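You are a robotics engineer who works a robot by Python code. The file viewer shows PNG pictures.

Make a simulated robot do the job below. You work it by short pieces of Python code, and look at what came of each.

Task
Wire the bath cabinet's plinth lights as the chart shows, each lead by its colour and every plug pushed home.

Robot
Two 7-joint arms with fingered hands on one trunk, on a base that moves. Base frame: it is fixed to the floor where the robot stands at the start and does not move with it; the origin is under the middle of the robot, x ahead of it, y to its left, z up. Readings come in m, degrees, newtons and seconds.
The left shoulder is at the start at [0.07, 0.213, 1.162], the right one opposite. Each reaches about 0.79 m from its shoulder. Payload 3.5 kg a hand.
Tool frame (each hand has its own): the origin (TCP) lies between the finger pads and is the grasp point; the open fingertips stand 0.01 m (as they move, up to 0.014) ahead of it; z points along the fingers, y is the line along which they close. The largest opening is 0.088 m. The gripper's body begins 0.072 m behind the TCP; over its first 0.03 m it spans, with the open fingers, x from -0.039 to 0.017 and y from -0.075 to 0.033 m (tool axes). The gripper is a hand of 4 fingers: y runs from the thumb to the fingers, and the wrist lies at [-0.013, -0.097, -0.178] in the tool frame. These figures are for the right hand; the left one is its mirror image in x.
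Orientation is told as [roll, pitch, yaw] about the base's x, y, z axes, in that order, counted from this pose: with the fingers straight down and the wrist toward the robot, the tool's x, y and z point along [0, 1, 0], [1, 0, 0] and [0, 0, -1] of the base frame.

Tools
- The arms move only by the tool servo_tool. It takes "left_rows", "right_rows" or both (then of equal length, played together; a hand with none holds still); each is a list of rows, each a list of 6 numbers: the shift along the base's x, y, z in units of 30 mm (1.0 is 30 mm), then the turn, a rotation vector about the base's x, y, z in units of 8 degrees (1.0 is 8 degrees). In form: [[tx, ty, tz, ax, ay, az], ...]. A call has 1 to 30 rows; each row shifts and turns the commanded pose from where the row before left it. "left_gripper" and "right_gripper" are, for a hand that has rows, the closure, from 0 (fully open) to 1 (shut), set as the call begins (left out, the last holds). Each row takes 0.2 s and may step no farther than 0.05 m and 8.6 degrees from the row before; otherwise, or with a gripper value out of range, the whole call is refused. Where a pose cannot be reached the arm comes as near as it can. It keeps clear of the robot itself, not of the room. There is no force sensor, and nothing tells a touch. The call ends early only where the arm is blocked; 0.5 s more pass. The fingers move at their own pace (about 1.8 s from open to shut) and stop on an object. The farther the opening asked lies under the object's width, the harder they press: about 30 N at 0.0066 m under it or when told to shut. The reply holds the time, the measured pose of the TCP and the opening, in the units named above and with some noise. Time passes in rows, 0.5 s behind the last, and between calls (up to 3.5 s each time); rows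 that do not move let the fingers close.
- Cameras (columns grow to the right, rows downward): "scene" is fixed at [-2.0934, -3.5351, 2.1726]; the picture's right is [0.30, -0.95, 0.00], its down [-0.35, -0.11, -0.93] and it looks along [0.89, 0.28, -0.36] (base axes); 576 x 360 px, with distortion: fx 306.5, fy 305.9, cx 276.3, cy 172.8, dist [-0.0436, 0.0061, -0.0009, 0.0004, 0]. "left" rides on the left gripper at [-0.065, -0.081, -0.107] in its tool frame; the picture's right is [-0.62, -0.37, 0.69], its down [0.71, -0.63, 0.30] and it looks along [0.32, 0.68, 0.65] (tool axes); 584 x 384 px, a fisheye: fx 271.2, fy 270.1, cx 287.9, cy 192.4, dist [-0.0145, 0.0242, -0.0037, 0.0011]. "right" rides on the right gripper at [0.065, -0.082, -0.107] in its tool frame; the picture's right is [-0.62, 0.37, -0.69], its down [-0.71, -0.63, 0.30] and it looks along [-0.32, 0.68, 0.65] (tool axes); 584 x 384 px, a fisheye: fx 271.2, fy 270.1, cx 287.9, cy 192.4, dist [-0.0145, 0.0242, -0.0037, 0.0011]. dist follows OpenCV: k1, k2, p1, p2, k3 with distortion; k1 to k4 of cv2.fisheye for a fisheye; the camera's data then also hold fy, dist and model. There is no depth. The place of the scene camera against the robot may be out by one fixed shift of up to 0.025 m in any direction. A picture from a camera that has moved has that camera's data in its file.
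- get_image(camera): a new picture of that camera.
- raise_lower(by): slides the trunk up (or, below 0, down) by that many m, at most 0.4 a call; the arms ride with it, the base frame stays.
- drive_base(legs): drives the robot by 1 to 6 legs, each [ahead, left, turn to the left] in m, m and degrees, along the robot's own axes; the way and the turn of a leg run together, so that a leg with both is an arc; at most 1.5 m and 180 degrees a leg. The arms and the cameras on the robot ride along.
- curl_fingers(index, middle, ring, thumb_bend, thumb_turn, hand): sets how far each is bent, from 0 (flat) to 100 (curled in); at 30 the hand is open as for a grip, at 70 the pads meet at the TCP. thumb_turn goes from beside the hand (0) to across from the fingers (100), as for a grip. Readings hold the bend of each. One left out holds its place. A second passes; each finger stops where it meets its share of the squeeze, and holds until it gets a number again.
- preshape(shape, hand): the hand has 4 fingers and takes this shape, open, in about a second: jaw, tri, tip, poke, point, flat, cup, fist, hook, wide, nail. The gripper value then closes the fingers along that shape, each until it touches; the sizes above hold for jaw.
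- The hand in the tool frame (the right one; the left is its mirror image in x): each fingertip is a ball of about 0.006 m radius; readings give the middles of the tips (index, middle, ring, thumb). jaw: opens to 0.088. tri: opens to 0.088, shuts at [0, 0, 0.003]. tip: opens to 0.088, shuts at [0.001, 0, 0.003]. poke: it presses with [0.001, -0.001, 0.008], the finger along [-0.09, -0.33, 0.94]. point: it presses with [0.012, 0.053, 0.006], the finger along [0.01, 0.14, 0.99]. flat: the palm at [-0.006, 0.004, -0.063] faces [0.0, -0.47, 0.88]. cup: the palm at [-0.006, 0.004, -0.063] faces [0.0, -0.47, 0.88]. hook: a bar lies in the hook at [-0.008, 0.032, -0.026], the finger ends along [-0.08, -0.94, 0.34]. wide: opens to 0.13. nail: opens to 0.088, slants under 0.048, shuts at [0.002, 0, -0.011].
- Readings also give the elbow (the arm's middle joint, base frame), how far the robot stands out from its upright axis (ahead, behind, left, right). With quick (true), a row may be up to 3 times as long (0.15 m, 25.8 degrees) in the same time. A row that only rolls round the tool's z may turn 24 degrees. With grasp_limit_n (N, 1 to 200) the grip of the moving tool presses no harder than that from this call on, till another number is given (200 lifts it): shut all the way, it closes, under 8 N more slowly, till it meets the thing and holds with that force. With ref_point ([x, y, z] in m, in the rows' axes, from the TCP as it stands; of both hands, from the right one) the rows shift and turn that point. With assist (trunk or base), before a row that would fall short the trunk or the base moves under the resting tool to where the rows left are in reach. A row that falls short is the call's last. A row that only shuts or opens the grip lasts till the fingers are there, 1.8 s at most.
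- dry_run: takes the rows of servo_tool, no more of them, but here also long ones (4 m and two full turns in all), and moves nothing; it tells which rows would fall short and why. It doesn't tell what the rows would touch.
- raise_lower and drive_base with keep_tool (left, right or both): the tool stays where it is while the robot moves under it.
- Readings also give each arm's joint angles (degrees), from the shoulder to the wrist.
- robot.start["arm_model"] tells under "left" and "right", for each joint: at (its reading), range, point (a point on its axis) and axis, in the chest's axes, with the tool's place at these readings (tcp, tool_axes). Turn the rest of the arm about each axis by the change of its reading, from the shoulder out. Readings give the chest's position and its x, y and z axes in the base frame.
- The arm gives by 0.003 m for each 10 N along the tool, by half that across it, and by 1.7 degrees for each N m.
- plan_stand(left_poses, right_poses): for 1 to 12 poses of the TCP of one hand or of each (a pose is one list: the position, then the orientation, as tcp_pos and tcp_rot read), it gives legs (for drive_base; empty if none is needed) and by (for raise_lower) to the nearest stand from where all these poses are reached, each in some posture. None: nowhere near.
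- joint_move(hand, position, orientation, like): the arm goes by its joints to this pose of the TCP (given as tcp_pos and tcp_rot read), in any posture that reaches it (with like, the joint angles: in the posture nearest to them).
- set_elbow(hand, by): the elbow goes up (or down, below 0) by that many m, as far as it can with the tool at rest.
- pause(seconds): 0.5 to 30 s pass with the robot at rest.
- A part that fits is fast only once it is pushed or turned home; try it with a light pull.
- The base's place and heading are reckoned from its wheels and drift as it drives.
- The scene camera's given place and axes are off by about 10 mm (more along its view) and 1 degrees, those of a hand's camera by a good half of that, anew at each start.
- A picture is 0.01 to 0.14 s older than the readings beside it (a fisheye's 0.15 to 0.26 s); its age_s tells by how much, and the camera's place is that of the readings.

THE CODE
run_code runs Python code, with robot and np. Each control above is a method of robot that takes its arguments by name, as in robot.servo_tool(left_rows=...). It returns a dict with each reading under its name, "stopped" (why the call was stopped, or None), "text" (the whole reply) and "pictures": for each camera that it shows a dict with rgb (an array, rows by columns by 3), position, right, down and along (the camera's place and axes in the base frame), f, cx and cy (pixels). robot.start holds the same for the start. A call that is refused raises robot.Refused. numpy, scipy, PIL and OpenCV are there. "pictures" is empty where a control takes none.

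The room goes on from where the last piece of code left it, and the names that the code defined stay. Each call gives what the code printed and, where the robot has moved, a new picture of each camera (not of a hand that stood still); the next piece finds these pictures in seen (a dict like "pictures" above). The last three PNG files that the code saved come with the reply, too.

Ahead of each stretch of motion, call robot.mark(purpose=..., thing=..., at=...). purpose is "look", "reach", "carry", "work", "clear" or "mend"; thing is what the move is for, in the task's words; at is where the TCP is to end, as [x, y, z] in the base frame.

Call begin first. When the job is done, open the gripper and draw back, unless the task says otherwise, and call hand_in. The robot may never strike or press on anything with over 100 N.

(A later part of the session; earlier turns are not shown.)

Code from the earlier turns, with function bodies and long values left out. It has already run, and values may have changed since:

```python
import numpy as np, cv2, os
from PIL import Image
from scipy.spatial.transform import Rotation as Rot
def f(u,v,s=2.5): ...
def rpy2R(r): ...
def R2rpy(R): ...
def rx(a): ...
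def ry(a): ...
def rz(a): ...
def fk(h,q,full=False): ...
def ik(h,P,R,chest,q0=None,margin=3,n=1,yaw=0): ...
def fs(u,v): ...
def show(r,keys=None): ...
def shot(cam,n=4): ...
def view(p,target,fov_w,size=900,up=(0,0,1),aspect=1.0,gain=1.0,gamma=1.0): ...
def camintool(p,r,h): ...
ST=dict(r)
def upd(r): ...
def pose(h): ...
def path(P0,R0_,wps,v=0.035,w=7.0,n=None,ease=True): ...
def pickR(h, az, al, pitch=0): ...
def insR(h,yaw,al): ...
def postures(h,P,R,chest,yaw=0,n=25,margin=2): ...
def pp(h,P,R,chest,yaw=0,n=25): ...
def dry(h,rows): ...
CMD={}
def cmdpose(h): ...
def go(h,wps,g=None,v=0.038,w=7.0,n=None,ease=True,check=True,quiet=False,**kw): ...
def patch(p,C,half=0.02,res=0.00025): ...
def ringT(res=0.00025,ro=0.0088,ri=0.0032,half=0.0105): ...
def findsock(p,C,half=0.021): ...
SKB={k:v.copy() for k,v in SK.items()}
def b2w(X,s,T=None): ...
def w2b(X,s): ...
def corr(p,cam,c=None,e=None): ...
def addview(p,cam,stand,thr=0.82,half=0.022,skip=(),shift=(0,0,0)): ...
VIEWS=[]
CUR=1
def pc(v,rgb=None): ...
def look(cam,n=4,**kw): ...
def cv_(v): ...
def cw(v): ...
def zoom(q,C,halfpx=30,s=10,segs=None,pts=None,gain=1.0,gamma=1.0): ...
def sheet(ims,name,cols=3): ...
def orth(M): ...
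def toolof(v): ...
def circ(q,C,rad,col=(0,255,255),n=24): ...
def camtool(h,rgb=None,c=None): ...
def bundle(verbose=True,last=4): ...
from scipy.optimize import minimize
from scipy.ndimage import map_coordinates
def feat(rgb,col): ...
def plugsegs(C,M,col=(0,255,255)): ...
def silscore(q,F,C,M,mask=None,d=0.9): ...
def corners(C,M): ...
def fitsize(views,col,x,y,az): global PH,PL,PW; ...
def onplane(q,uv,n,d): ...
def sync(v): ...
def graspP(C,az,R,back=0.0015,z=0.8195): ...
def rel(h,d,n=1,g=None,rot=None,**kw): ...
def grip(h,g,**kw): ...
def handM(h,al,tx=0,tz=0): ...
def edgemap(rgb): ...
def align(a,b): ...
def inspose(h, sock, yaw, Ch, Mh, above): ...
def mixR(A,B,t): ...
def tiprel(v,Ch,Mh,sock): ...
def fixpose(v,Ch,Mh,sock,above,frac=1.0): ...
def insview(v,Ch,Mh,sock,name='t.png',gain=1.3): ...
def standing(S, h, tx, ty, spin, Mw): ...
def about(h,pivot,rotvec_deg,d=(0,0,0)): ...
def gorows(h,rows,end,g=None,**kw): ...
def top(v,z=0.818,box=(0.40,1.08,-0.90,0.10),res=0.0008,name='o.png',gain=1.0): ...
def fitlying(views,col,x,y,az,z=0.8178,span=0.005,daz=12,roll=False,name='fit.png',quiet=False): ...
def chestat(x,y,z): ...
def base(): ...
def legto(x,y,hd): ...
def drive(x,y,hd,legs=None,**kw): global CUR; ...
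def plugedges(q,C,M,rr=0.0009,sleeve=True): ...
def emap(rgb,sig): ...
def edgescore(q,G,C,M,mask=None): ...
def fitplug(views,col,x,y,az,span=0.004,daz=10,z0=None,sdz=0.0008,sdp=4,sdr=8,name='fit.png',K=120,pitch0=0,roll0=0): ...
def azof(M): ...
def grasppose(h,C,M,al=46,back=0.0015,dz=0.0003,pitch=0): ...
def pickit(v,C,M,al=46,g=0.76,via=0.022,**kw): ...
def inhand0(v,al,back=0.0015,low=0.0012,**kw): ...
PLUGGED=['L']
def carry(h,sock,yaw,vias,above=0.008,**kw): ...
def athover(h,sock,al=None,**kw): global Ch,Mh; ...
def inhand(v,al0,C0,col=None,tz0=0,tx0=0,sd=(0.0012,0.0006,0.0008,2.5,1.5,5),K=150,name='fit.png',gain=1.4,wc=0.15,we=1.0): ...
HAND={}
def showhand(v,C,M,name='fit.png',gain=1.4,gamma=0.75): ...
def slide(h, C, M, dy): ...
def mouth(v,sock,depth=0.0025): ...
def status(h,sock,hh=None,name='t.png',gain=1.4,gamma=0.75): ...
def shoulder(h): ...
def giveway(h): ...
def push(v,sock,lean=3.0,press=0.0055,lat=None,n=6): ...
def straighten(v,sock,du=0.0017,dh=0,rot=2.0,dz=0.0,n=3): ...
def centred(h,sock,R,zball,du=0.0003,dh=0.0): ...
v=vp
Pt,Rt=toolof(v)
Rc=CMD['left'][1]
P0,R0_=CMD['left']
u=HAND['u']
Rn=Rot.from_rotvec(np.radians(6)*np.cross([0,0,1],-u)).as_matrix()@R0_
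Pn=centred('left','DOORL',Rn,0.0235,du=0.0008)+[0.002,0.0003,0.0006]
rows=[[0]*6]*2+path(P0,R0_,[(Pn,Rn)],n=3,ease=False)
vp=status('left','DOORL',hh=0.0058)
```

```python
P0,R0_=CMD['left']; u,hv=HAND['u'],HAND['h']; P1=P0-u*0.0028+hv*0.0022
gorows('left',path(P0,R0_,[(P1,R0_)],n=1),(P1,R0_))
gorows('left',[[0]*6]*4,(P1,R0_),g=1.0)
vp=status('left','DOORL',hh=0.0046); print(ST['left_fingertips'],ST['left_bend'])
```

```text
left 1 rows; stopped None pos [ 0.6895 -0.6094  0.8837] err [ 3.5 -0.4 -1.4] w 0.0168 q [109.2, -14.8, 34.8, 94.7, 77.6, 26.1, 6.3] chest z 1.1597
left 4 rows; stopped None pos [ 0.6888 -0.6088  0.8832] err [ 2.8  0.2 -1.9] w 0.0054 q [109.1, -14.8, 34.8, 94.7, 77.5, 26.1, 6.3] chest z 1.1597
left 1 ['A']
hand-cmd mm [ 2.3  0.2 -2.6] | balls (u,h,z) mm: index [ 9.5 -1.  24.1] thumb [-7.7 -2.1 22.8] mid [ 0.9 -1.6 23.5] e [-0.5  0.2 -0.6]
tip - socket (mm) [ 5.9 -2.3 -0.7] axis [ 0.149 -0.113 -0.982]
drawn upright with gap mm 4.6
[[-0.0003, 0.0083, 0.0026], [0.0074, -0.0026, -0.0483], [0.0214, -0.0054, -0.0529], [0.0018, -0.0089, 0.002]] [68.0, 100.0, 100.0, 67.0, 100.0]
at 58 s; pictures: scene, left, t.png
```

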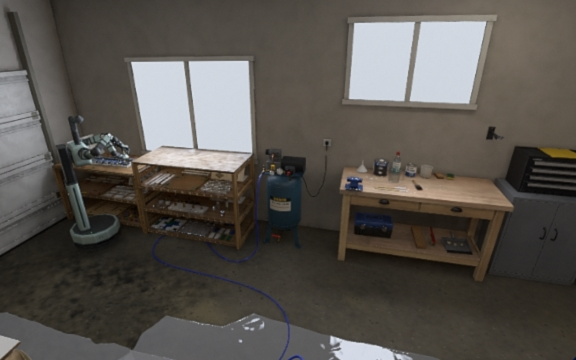

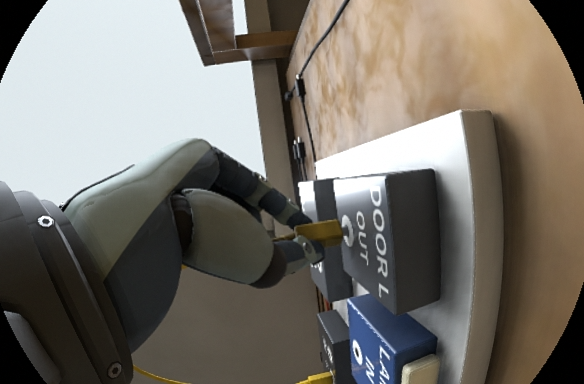

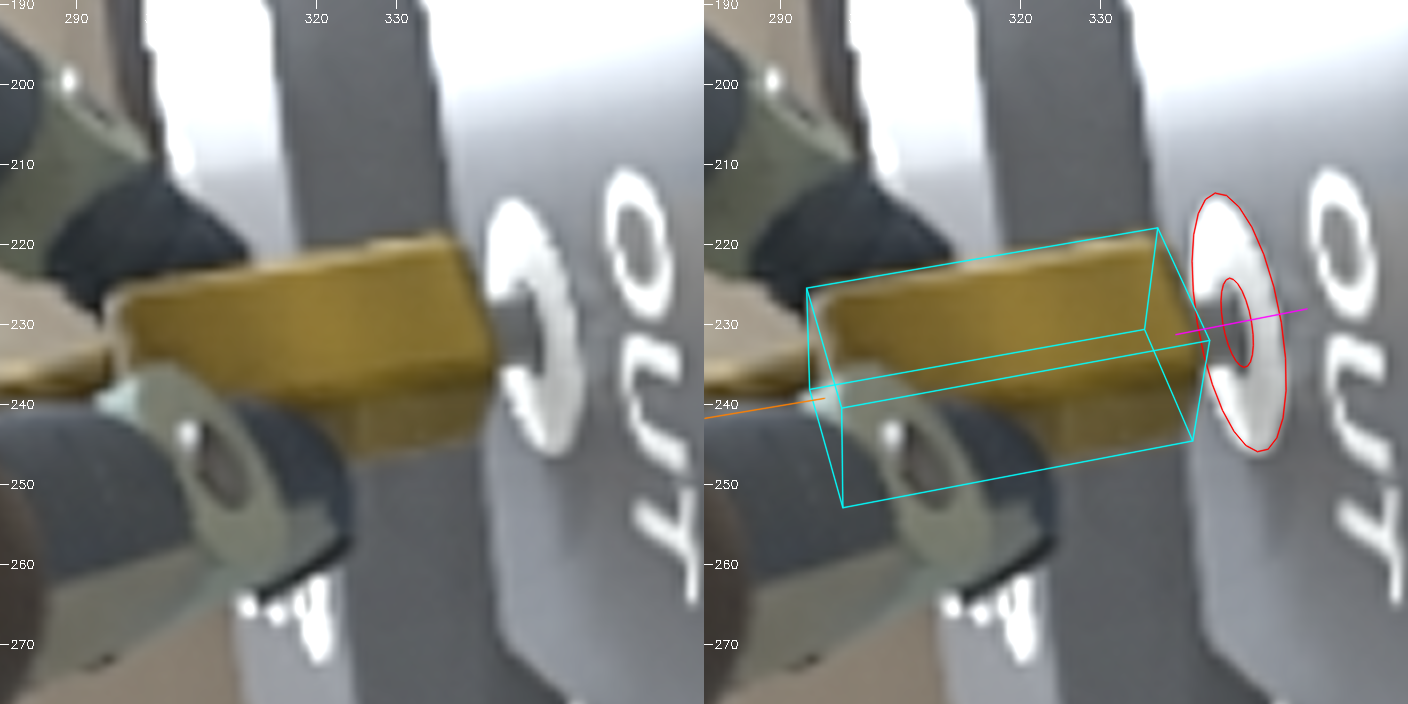

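```python
robot.mark(purpose='work',thing='push yellow plug home in DOOR L',at=[0.687,-0.609,0.877])
Pt,Rt=toolof(vp); P0,R0_=CMD['left']
go('left',[(Pt+[-0.003,0.0008,-0.0115],R0_)],n=4,ease=False)
vp=status('left','DOORL',hh=0.0); print(ST['left_fingertips'],ST['left_bend'])
```

```text
left 4 rows; stopped None pos [ 0.6863 -0.6092  0.8762] err mm [ 1.  -1.2  5.2] rot err [-0.2 -0.7 -0.1] w 0.005 q [107.4, -15.6, 33.8, 93.4, 78.0, 27.0, 7.6] chest z 1.1607
left 0 []
hand-cmd mm [ 0.9 -0.8  6.4] | balls (u,h,z) mm: index [ 9.2  0.7 18.7] thumb [-8.6 -4.5 22.6] mid [ 0.3 -1.9 20.7] e [0. 0. 0.]
tip - socket (mm) [ 4.2 -2.4 -5.7] axis [ 0.165 -0.118 -0.979]
drawn upright with gap mm 0.0
[[-0.0011, 0.0096, 0.0028], [0.0073, -0.0021, -0.0501], [0.0204, -0.004, -0.0543], [0.0077, -0.0071, 0.001]] [67.0, 100.0, 100.0, 67.0, 100.0]
at 59 s; pictures: scene, left, t.png
```

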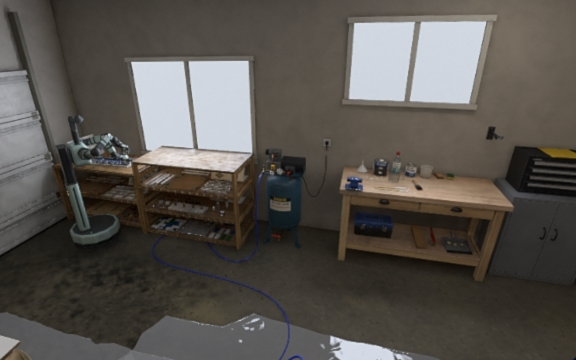

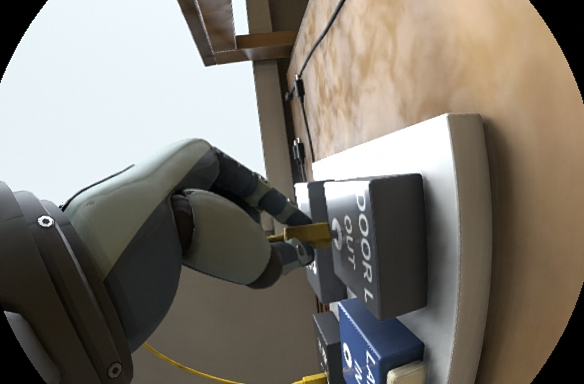

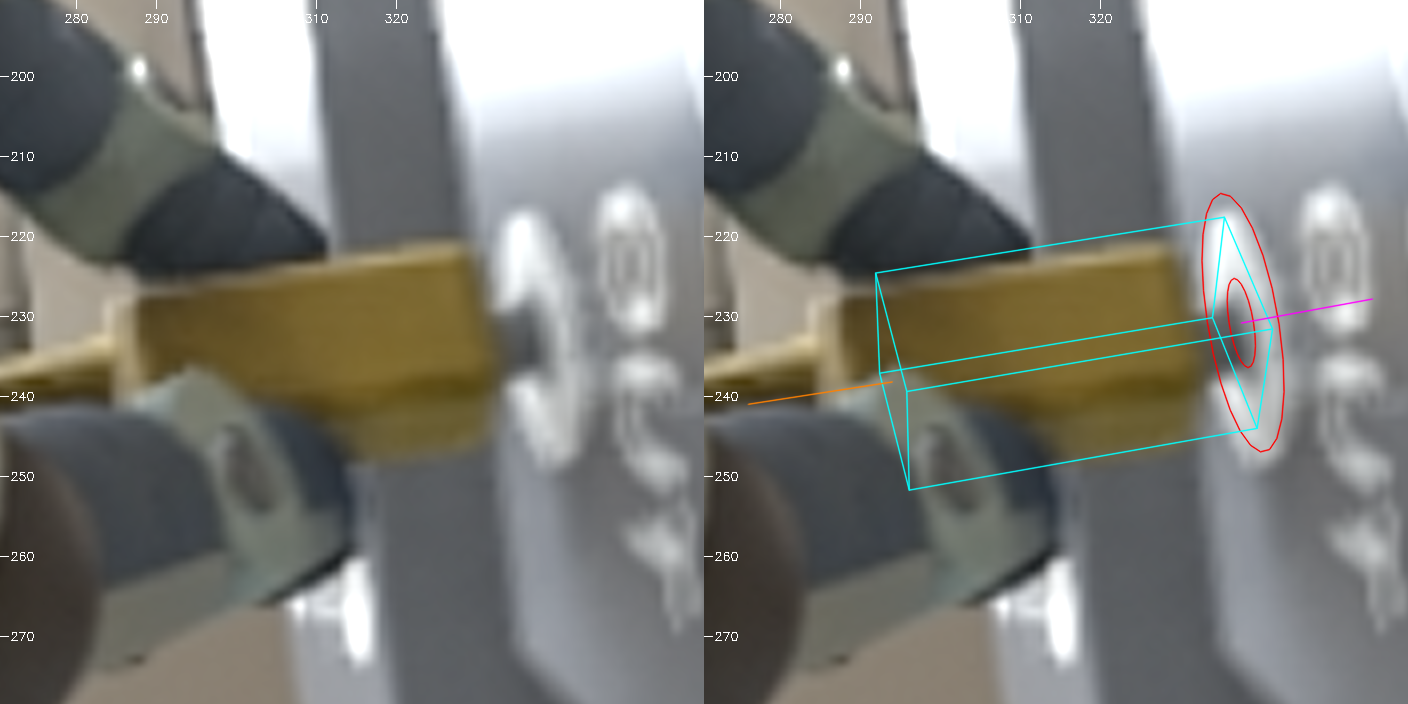

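```python
vp=status('left','DOORL',hh=0.0046)
r=robot.dry_run(left_rows=[[0]*6]); print(r['text'])
```

```text
left 1 ['A']
hand-cmd mm [ 1.5 -1.8  5.4] | balls (u,h,z) mm: index [10.5  1.1 17.7] thumb [-7.4 -4.1 21.6] mid [ 1.6 -1.5 19.6] e [ 0.6 -0.9 -0.7]
tip - socket (mm) [ 4.9 -3.5 -6.7] axis [ 0.165 -0.12  -0.979]
drawn upright with gap mm 4.6
every row is in reach
left fingertips at the last pose, as now bent (base frame): [[0.695, -0.612, 0.869], [0.662, -0.625, 0.911], [0.662, -0.617, 0.923], [0.684, -0.598, 0.873]]
at 59 s; pictures: scene, t.png
```

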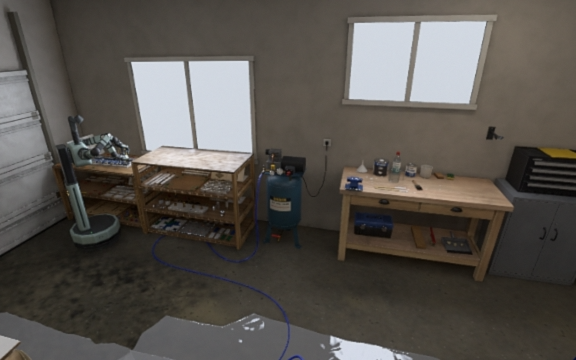

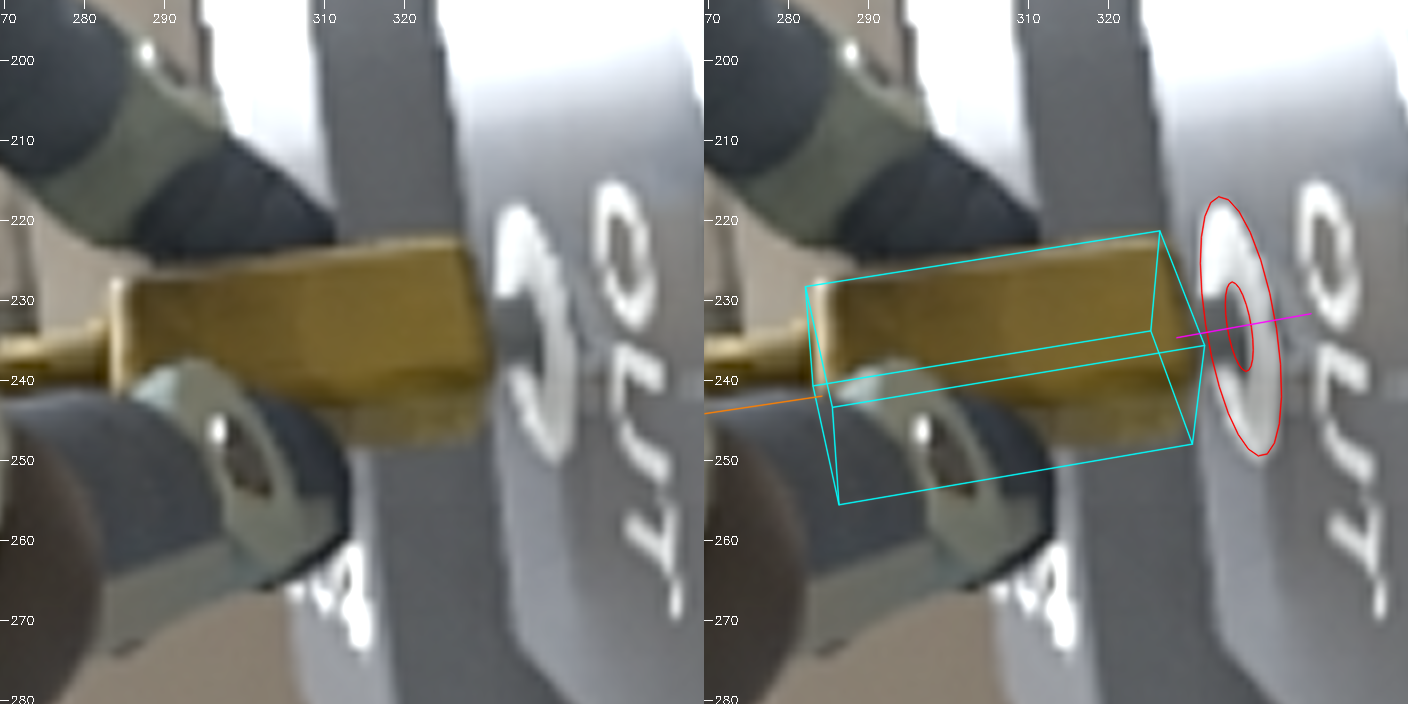

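```python
def ballmid(v,sock):
    h=v['cam']; Pt,Rt=toolof(v); return Pt+Rt@np.array([0.0008 if h=='right' else -0.0008,-0.0004,0.003])-b2w(SKB[sock],CUR)
robot.mark(purpose='mend',thing='yellow plug in DOOR L, press on its shoulder',at=[0.687,-0.609,0.895])
P0,R0_=CMD['left']; Pt,Rt=toolof(vp); bm=ballmid(vp,'DOORL'); print(bm)
Pa=Pt+[0,0,0.0]; Pb=Pt-bm+[0,0,0.0365]
rows=path(P0,R0_,[(Pa,R0_)],n=1)+[[0]*6]+path(Pa,R0_,[(Pb,R0_)],n=3,ease=False)
gorows('left',rows,(Pb,R0_),g=0.81)
vp=status('left','DOORL',hh=0.0048); print(ballmid(vp,'DOORL'))
```

```text
[ 0.0001 -0.001   0.0158]
left 5 rows; stopped None pos [ 0.688  -0.6085  0.8967] err [ 1.3  0.3 -0.4] w 0.0197 q [111.3, -14.4, 35.6, 96.2, 77.8, 25.2, 6.4] chest z 1.16
left 1 ['A']
hand-cmd mm [-0.2 -1.5 -2.1] | balls (u,h,z) mm: index [15.9  1.4 37.9] thumb [-14.    1.5  32.9] mid [ 1.   1.4 35.4] e [-0.1  0.1 -0.1]
tip - socket (mm) [ 4.4 -3.9 11.9] axis [ 0.153 -0.114 -0.982]
drawn upright with gap mm 4.8
[-0.0002 -0.0015  0.0344]
at 61 s; pictures: scene, left, t.png
```

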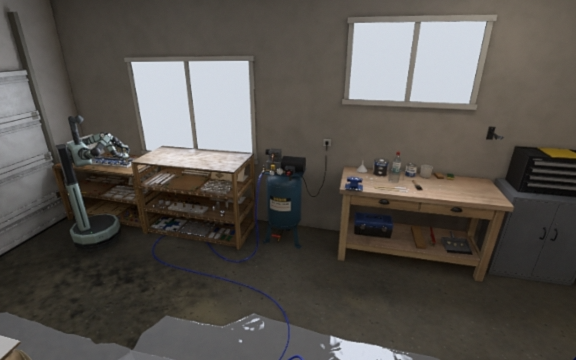

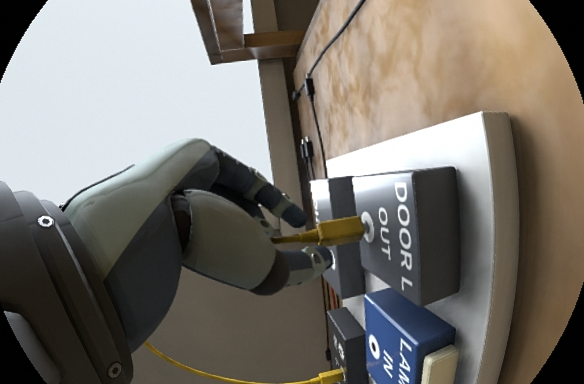

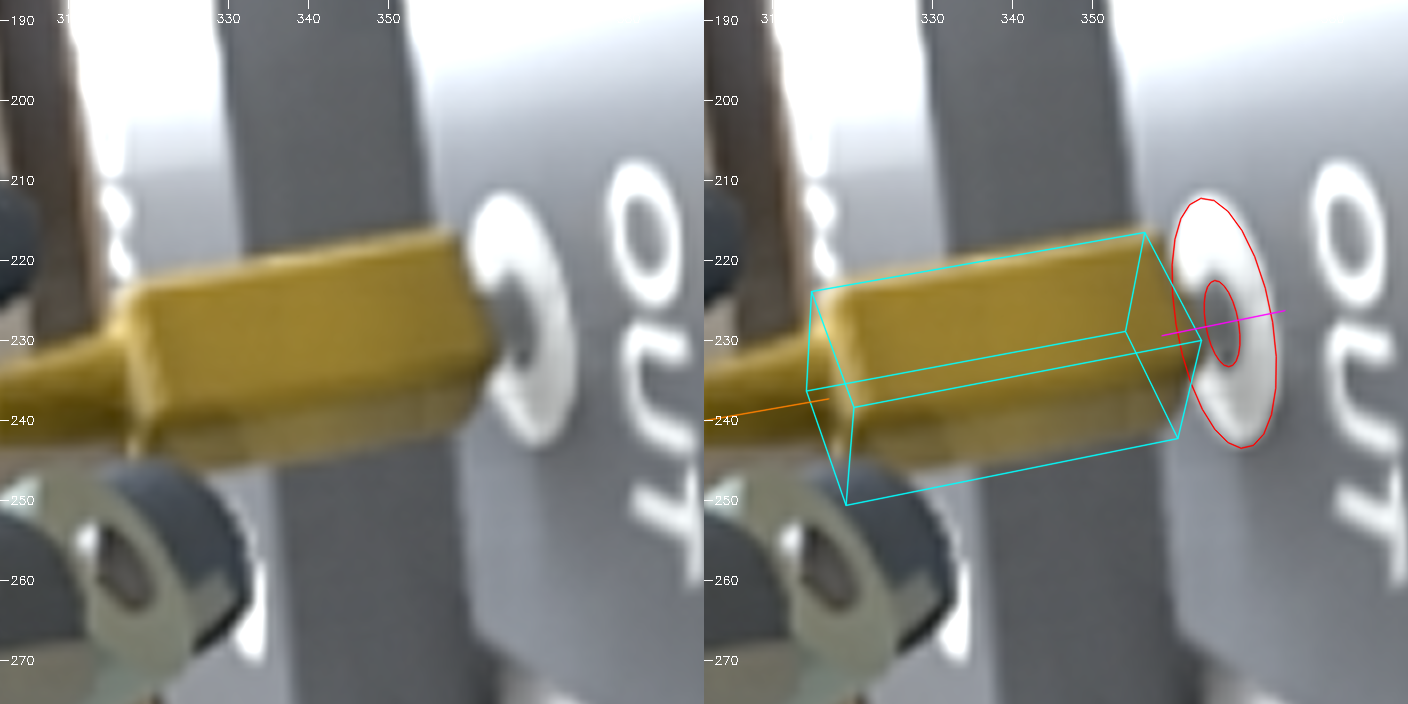

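```python
P0,R0_=CMD['left']
gorows('left',[[0]*6]*4,(P0,R0_),g=1.0)
vp=status('left','DOORL',hh=0.0043); print(ST['left_fingertips'],ST['left_bend'])
def bigview(v,sock,dz=0.025,name='t.png',gain=1.4):
    q=cw(v); S=b2w(SKB[sock],CUR); Image.fromarray(zoom(q,S+[0,0,dz],60,8,gain=gain,gamma=0.75)).save(name)
bigview(vp,'DOORL')
```

```text
left 4 rows; stopped None pos [ 0.6868 -0.609   0.8962] err [ 0.1 -0.2 -0.9] w 0.0039 q [111.3, -14.5, 35.6, 96.1, 77.7, 25.2, 6.3] chest z 1.16
left 3 ['A', 'IN', 'DRIVER']
hand-cmd mm [-0.6 -2.1 -1.5] | balls (u,h,z) mm: index [ 4.4  4.1 35.3] thumb [-5.4  1.9 36.2] mid [-0.5  3.  35.8] e [ 0.5 -0.1 -0.1]
tip - socket (mm) [ 4.  -4.4 12.4] axis [ 0.152 -0.116 -0.982]
drawn upright with gap mm 4.3
[[-0.0026, 0.0033, 0.0017], [0.007, -0.0029, -0.0451], [0.02, -0.0048, -0.0511], [0.0008, -0.0062, 0.0012]] [71.0, 97.0, 99.0, 68.0, 100.0]
at 63 s; pictures: scene, left, t.png
```

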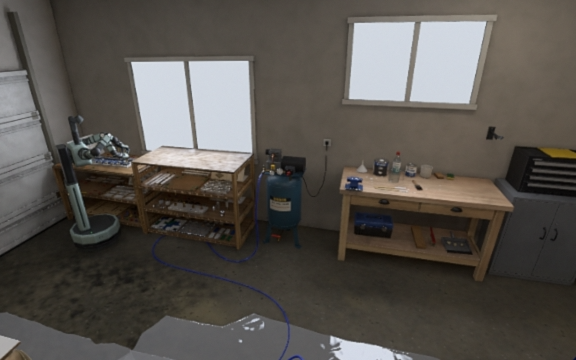

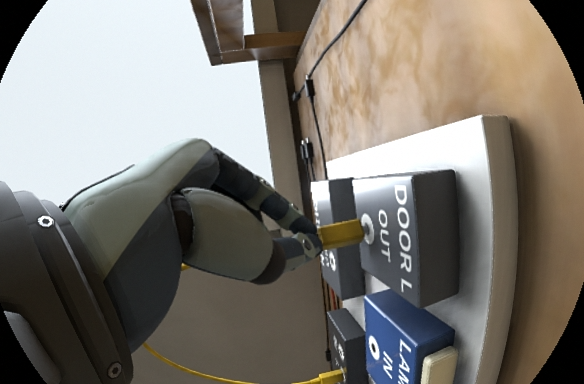

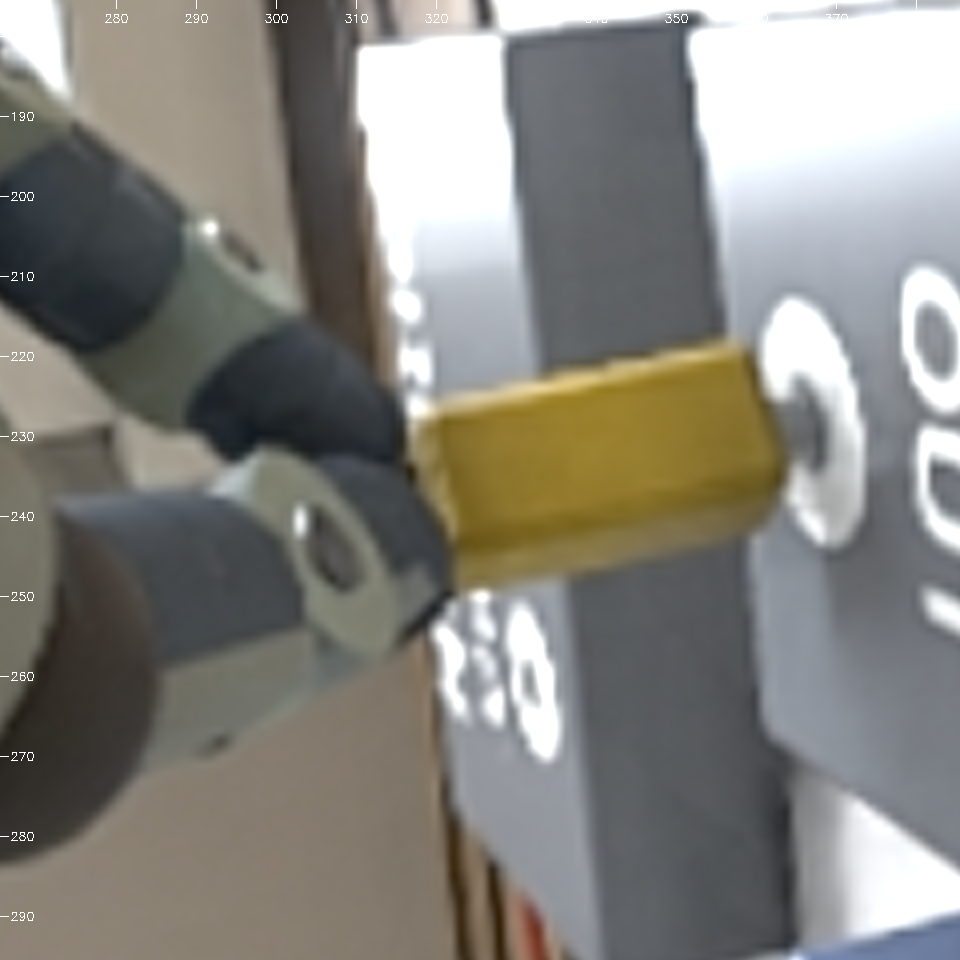

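```python
robot.mark(purpose='work',thing='press yellow plug home in DOOR L',at=[0.687,-0.609,0.888])
Pt,Rt=toolof(vp); P0,R0_=CMD['left']; u,hv=HAND['u'],HAND['h']; gv=giveway('left'); print(gv)
P1=Pt-hv*0.003-u*0.0005+[0,0,-0.003]; P2=Pt-hv*0.003-u*0.001+[0,0,-0.007]-gv*0.007
go('left',[(P1,R0_),(P2,R0_)],n=5,ease=False)
vp=status('left','DOORL',hh=0.0); print(ST['left_fingertips'],ST['left_bend'])
```

```text
[ 0.3248 -0.2517  1.    ]
left 5 rows; stopped None pos [ 0.6858 -0.6077  0.8923] err mm [ 1.1 -1.6 10.7] rot err [-0.1 -1.  -0.3] w 0.0021 q [109.9, -15.4, 34.7, 95.5, 78.5, 26.2, 7.8] chest z 1.1614
left 2 ['A', 'DRIVER']
hand-cmd mm [ 0.3 -3.6 10.7] | balls (u,h,z) mm: index [ 5.2  1.2 33.6] thumb [-3.9 -0.7 34.9] mid [ 0.7  0.2 34.3] e [ 1.2 -0.4  0.6]
tip - socket (mm) [ 3.6 -3.2  9.1] axis [ 0.171 -0.117 -0.978]
drawn upright with gap mm 0.0
[[-0.0001, 0.0058, 0.0026], [0.0071, -0.0033, -0.0417], [0.0214, -0.0046, -0.0498], [0.0034, -0.0028, 0.0016]] [69.0, 95.0, 98.0, 72.0, 100.0]
at 64 s; pictures: scene, left, t.png
```

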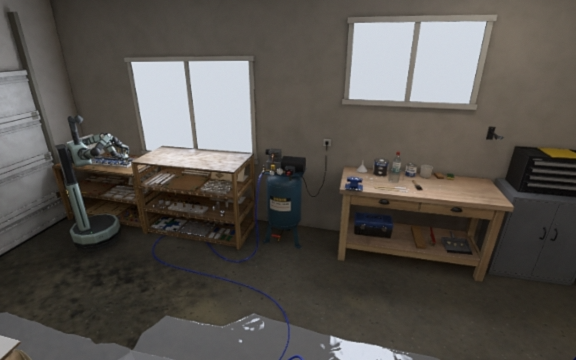

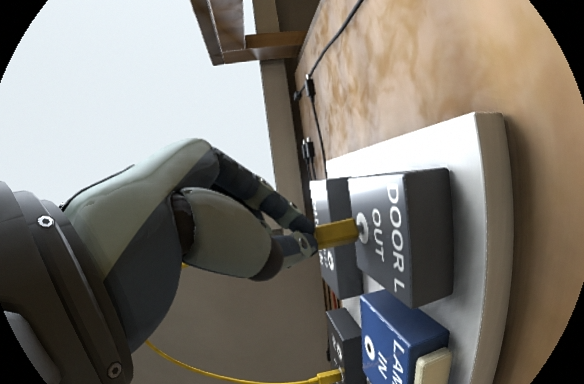

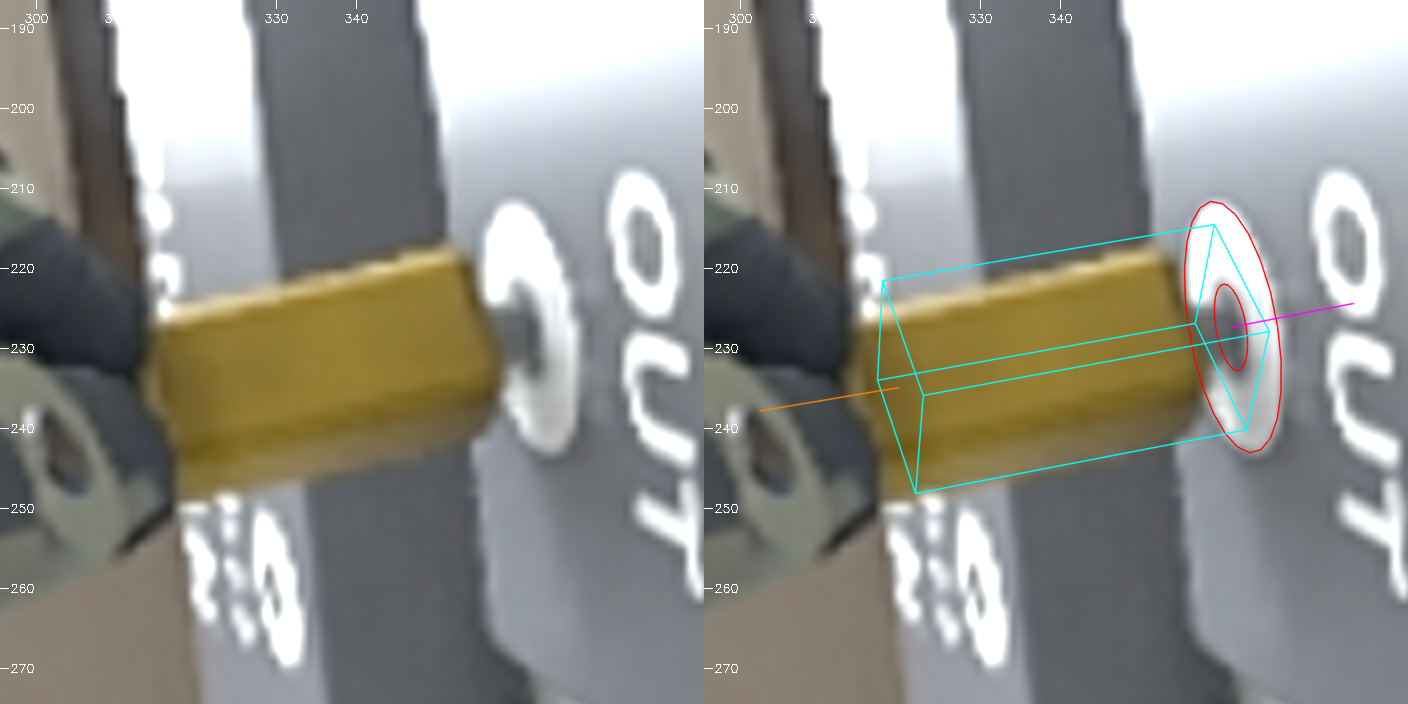

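```python
u,hv=HAND['u'],HAND['h']; toC=0.83*hv-0.56*u
rel('left',toC*0.0045,n=4,ease=False)
vp=status('left','DOORL',hh=0.0); print(ST['left_fingertips'],ST['left_bend'])
```

```text
left 4 rows; stopped None pos [ 0.6833 -0.6098  0.8893] err mm [ 2.8 -2.1  7.7] rot err [-0.1 -0.9 -0.3] w 0.0018 q [109.6, -15.9, 34.8, 95.4, 78.9, 25.9, 8.3] chest z 1.1612
left 0 []
hand-cmd mm [ 1.2 -2.9  7.9] | balls (u,h,z) mm: index [ 4.2  3.7 30.2] thumb [-6.1  2.  32.2] mid [-0.9  2.8 31.2] e [0. 0. 0.]
tip - socket (mm) [ 0.2 -4.1  6.4] axis [ 0.17  -0.116 -0.979]
drawn upright with gap mm 0.0
[[-0.0006, 0.0068, 0.0034], [0.0071, -0.0033, -0.0417], [0.0214, -0.0046, -0.0498], [0.0034, -0.0028, 0.0016]] [69.0, 95.0, 98.0, 72.0, 100.0]
at 65 s; pictures: scene, t.png
```

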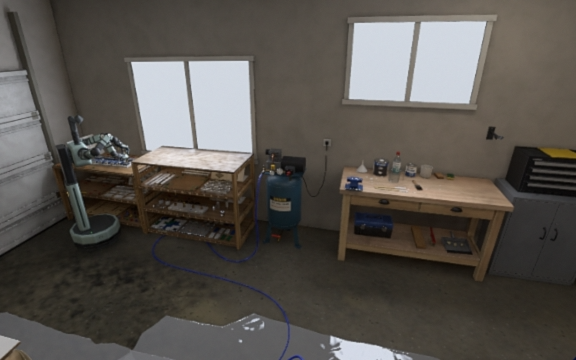

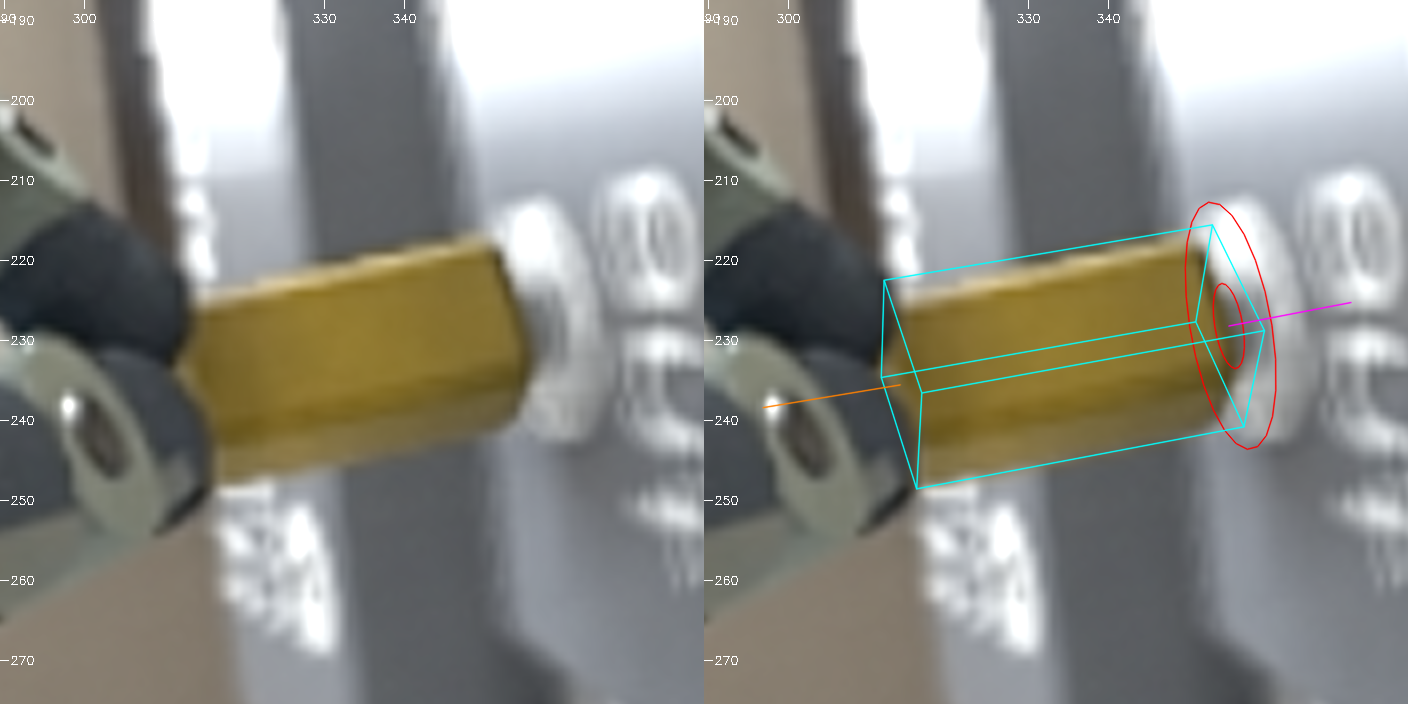

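```python
vp=status('left','DOORL',hh=0.0)
```

```text
left 2 ['A', 'DRIVER']
hand-cmd mm [ 1.  -3.1  7.6] | balls (u,h,z) mm: index [ 4.1  3.9 29.8] thumb [-6.1  2.2 31.8] mid [-1.   3.  30.8] e [-0.1 -0.1 -0.4]
tip - socket (mm) [ 0.1 -4.2  6. ] axis [ 0.17  -0.116 -0.978]
drawn upright with gap mm 0.0
at 65 s; pictures: t.png
```

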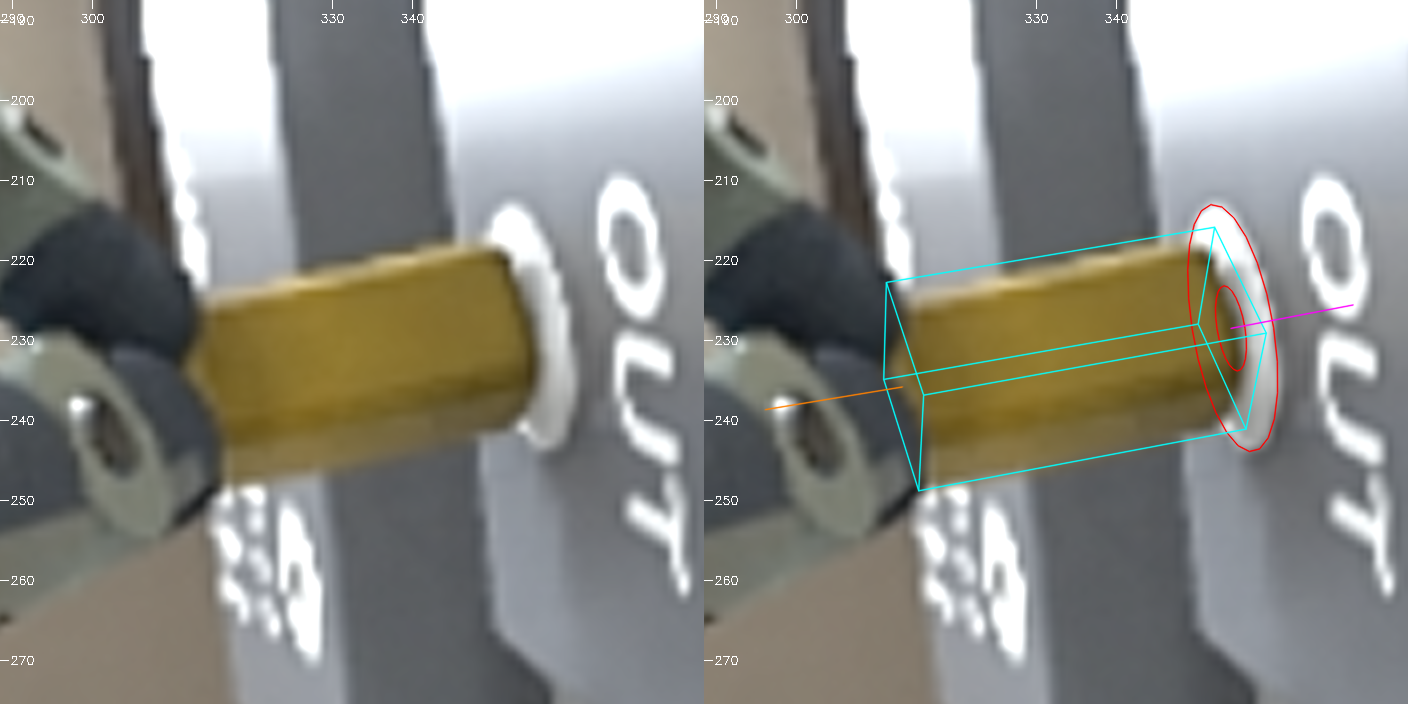

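```python
rel('left',-giveway('left')*0.0035-toC*0.0007,n=3,ease=False)
vp=status('left','DOORL',hh=0.0)
```

```text
left 3 rows; stopped None pos [ 0.6822 -0.61    0.8902] err mm [ 2.3 -3.5 12.1] rot err [-0.1 -1.1 -0.3] w 0.0022 q [109.4, -16.0, 34.7, 95.6, 79.0, 26.2, 8.7] chest z 1.1614
left 1 ['A']
hand-cmd mm [ 0.8 -4.3 11.1] | balls (u,h,z) mm: index [ 3.6  4.3 29.7] thumb [-5.7  3.7 31.9] mid [-1.1  4.  30.8] e [ 0.1 -0.4 -1.1]
tip - socket (mm) [-0.5 -4.4  6. ] axis [ 0.174 -0.118 -0.978]
drawn upright with gap mm 0.0
at 66 s; pictures: scene, t.png
```

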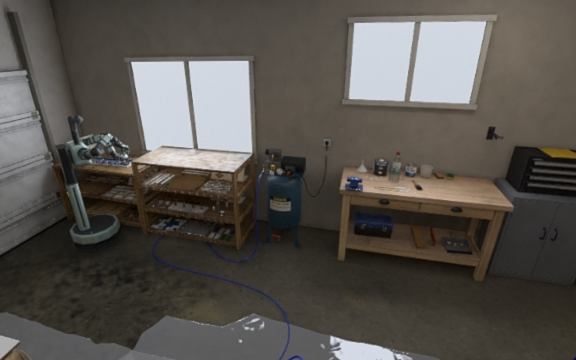

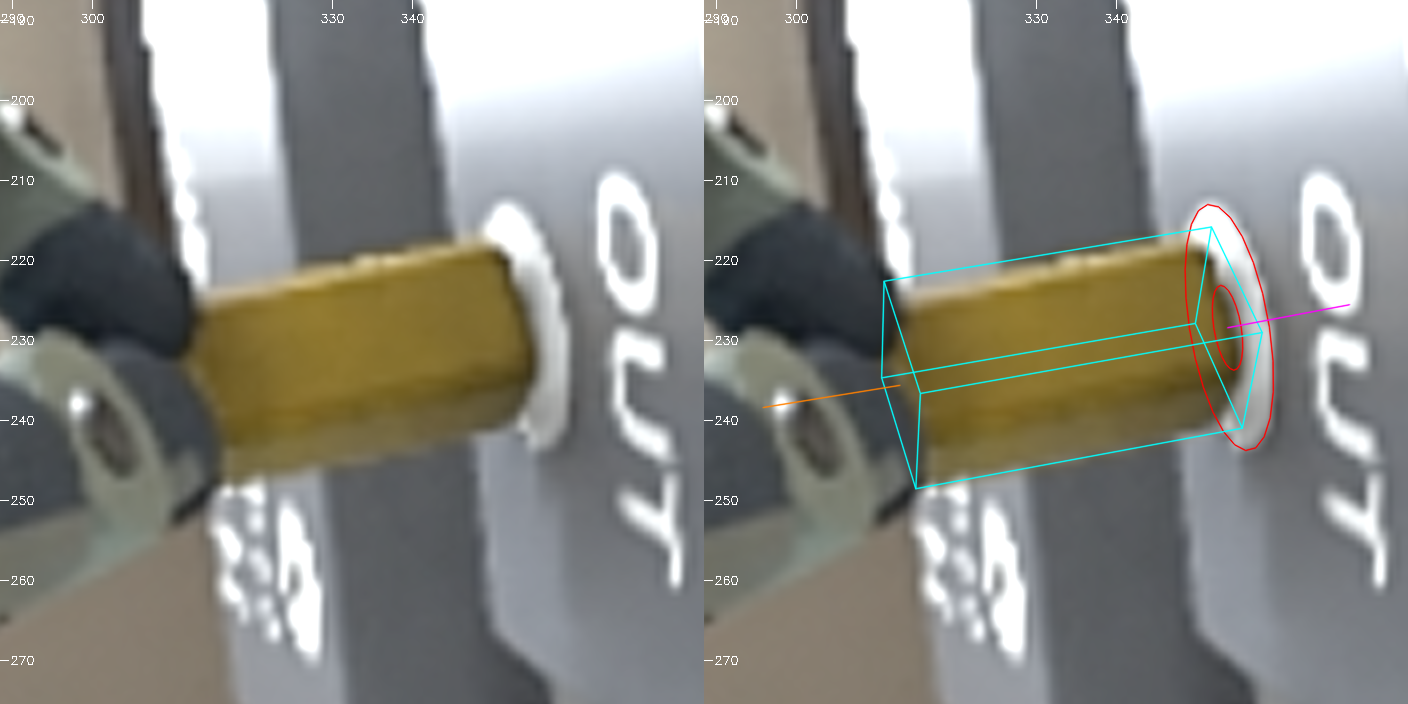

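```python
robot.mark(purpose='clear',thing='yellow plug in DOOR L',at=[0.66,-0.64,0.92])
P0,R0_=CMD['left']; Pt,Rt=toolof(vp); zt=R0_[:,2]
Pa=Pt+[0,0.002,0.002]; Pb=Pa-zt*0.03+[0,0,0.002]
rows=path(P0,R0_,[(Pa,R0_)],n=2,ease=False)+path(Pa,R0_,[(Pb,R0_)],n=3,ease=False)
gorows('left',rows,(Pb,R0_),g=0.74)
PLUGGED.append('DOORL')
def seat(views,sock,col,gap0=0.001,name='seat.png',gain=1.4,gamma=0.75,spin0=None):
    qs=[cw(v) for v in views]; S=b2w(SKB[sock],CUR); M0=np.array([[0,0,-1.],[0,1,0],[1,0,0]]).T
    def mk(a):
        C,M=standing(S+[a[4]*0.0003,a[5]*0.0003,0],a[0]/1000,a[1],a[2],a[3]*5,M0); return C,M
    Gs=[emap(q['rgb'],0.6) for q in qs]; Fs=[feat(q['rgb'],col) for q in qs]
    def sc(q,G,C,M):
        uv,n,W=plugedges(q,C,M); keep=np.ones(len(W),bool); keep[-18:-6]=False
        x=np.clip(uv[:,0],0,582.9); y=np.clip(uv[:,1],0,382.9)
        smp=lambda I: np.stack([map_coordinates(I[...,k],[y,x],order=1) for k in range(3)],1)
        g=np.linalg.norm(smp(G[0])*n[:,:1]+smp(G[1])*n[:,1:],axis=1); g=g/(g+0.1)*1.4
        return (g*W*keep).sum()/50
    cost=lambda a:-150*sum(sc(q,G,*mk(a)) for q,G in zip(qs,Gs))+0.5*((a[1]/2)**2+(a[2]/2)**2+a[4]**2+a[5]**2)
    st=sorted((np.array([g,0,0,s,0,0.]) for g in (0,1,2,3,4,5,6) for s in np.arange(0,18,1.5)),key=cost)[:3]
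    a=min((minimize(cost,a0,method='Nelder-Mead',options=dict(initial_simplex=np.vstack([a0,a0+0.7*np.eye(6)]),xatol=0.03,fatol=0.02,maxfev=500)) for a0 in st),key=lambda s:s.fun).x
    C,M=mk(a); print(sock,'gap mm %.1f lean %.1f %.1f spin %.0f'%(a[0],a[1],a[2],a[3]*5))
    ims=[]
    for q in qs:
        hp=int(np.clip(0.026/np.linalg.norm(q['position']-C)*271,14,45)); ims+=[zoom(q,C,hp,560//(2*hp),segs=sg,gain=gain,gamma=gamma) for sg in (None,plugsegs(C,M))]
    if name: sheet(ims,name,2 if len(ims)!=6 else 3)
    return a[0],ims
v=look('left',6,skip=PLUGGED); bundle(last=1)
seat([v],'DOORL','yellow');
```

```text
left 5 rows; stopped None pos [ 0.6663 -0.6225  0.9138] err [ 0.7  0.6 -1. ] w 0.0243 q [115.4, -18.9, 36.8, 97.9, 78.0, 19.7, 8.9] chest z 1.1606
left 3 ['A', 'IN', 'DRIVER']
('left', [-3.6, 3.8, 0.5], [-0.19, -0.32, 0.24]) ('right', [1.5, -0.1, 3.5], [0.66, -0.64, -0.16]) sd [[0.3, 0.4, 0.5], [0.2, 0.3, 0.5]]
stand 2 [-6.23 19.11  0.97] z 0.858
  left 2 3 rms 0.01 max 0.02 [-0.3 -0.1 -1.7] [-0.05  0.04  0.02]
DOORL gap mm 1.1 lean -0.9 0.7 spin 39
at 67 s; pictures: scene, left, seat.png
```

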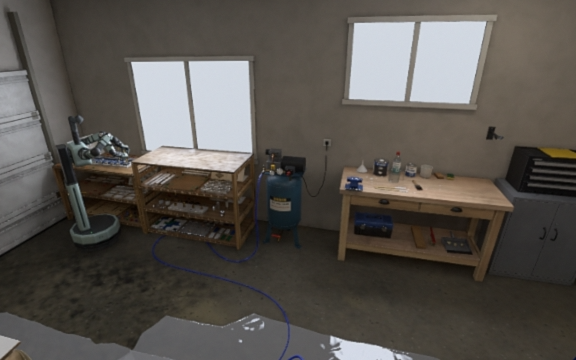

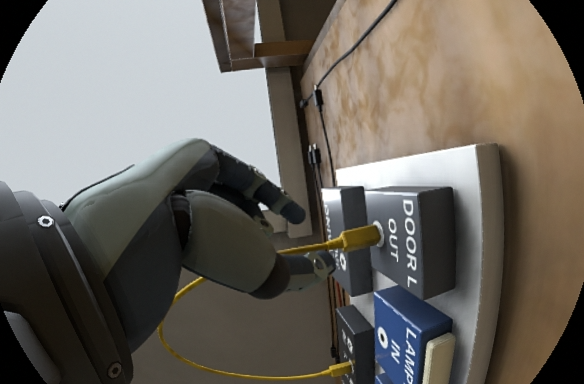

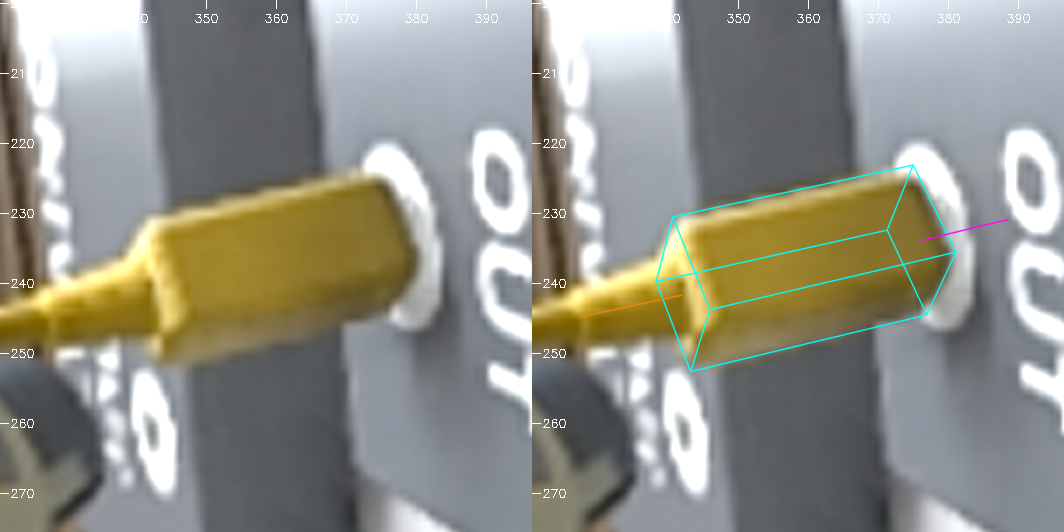

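```python
vrel=[w for w in VIEWS if w['cam']=='right' and 'COUT' in w['obs'] and 'A' in w['obs'] and '4' in w['obs'] and w['stand']==1][-1]
_,i1=seat([vrel],'L','yellow',name=None); _,i2=seat([v],'L','yellow',name=None); _,i3=seat([v],'DOORL','yellow',name=None)
sheet(i1+i2+i3,'seat.png',2)
```

```text
L gap mm 0.8 lean 1.2 -0.1 spin 70
L gap mm 1.0 lean 0.8 -0.8 spin 79
DOORL gap mm 1.1 lean -0.9 0.7 spin 39
at 67 s; pictures: seat.png
```

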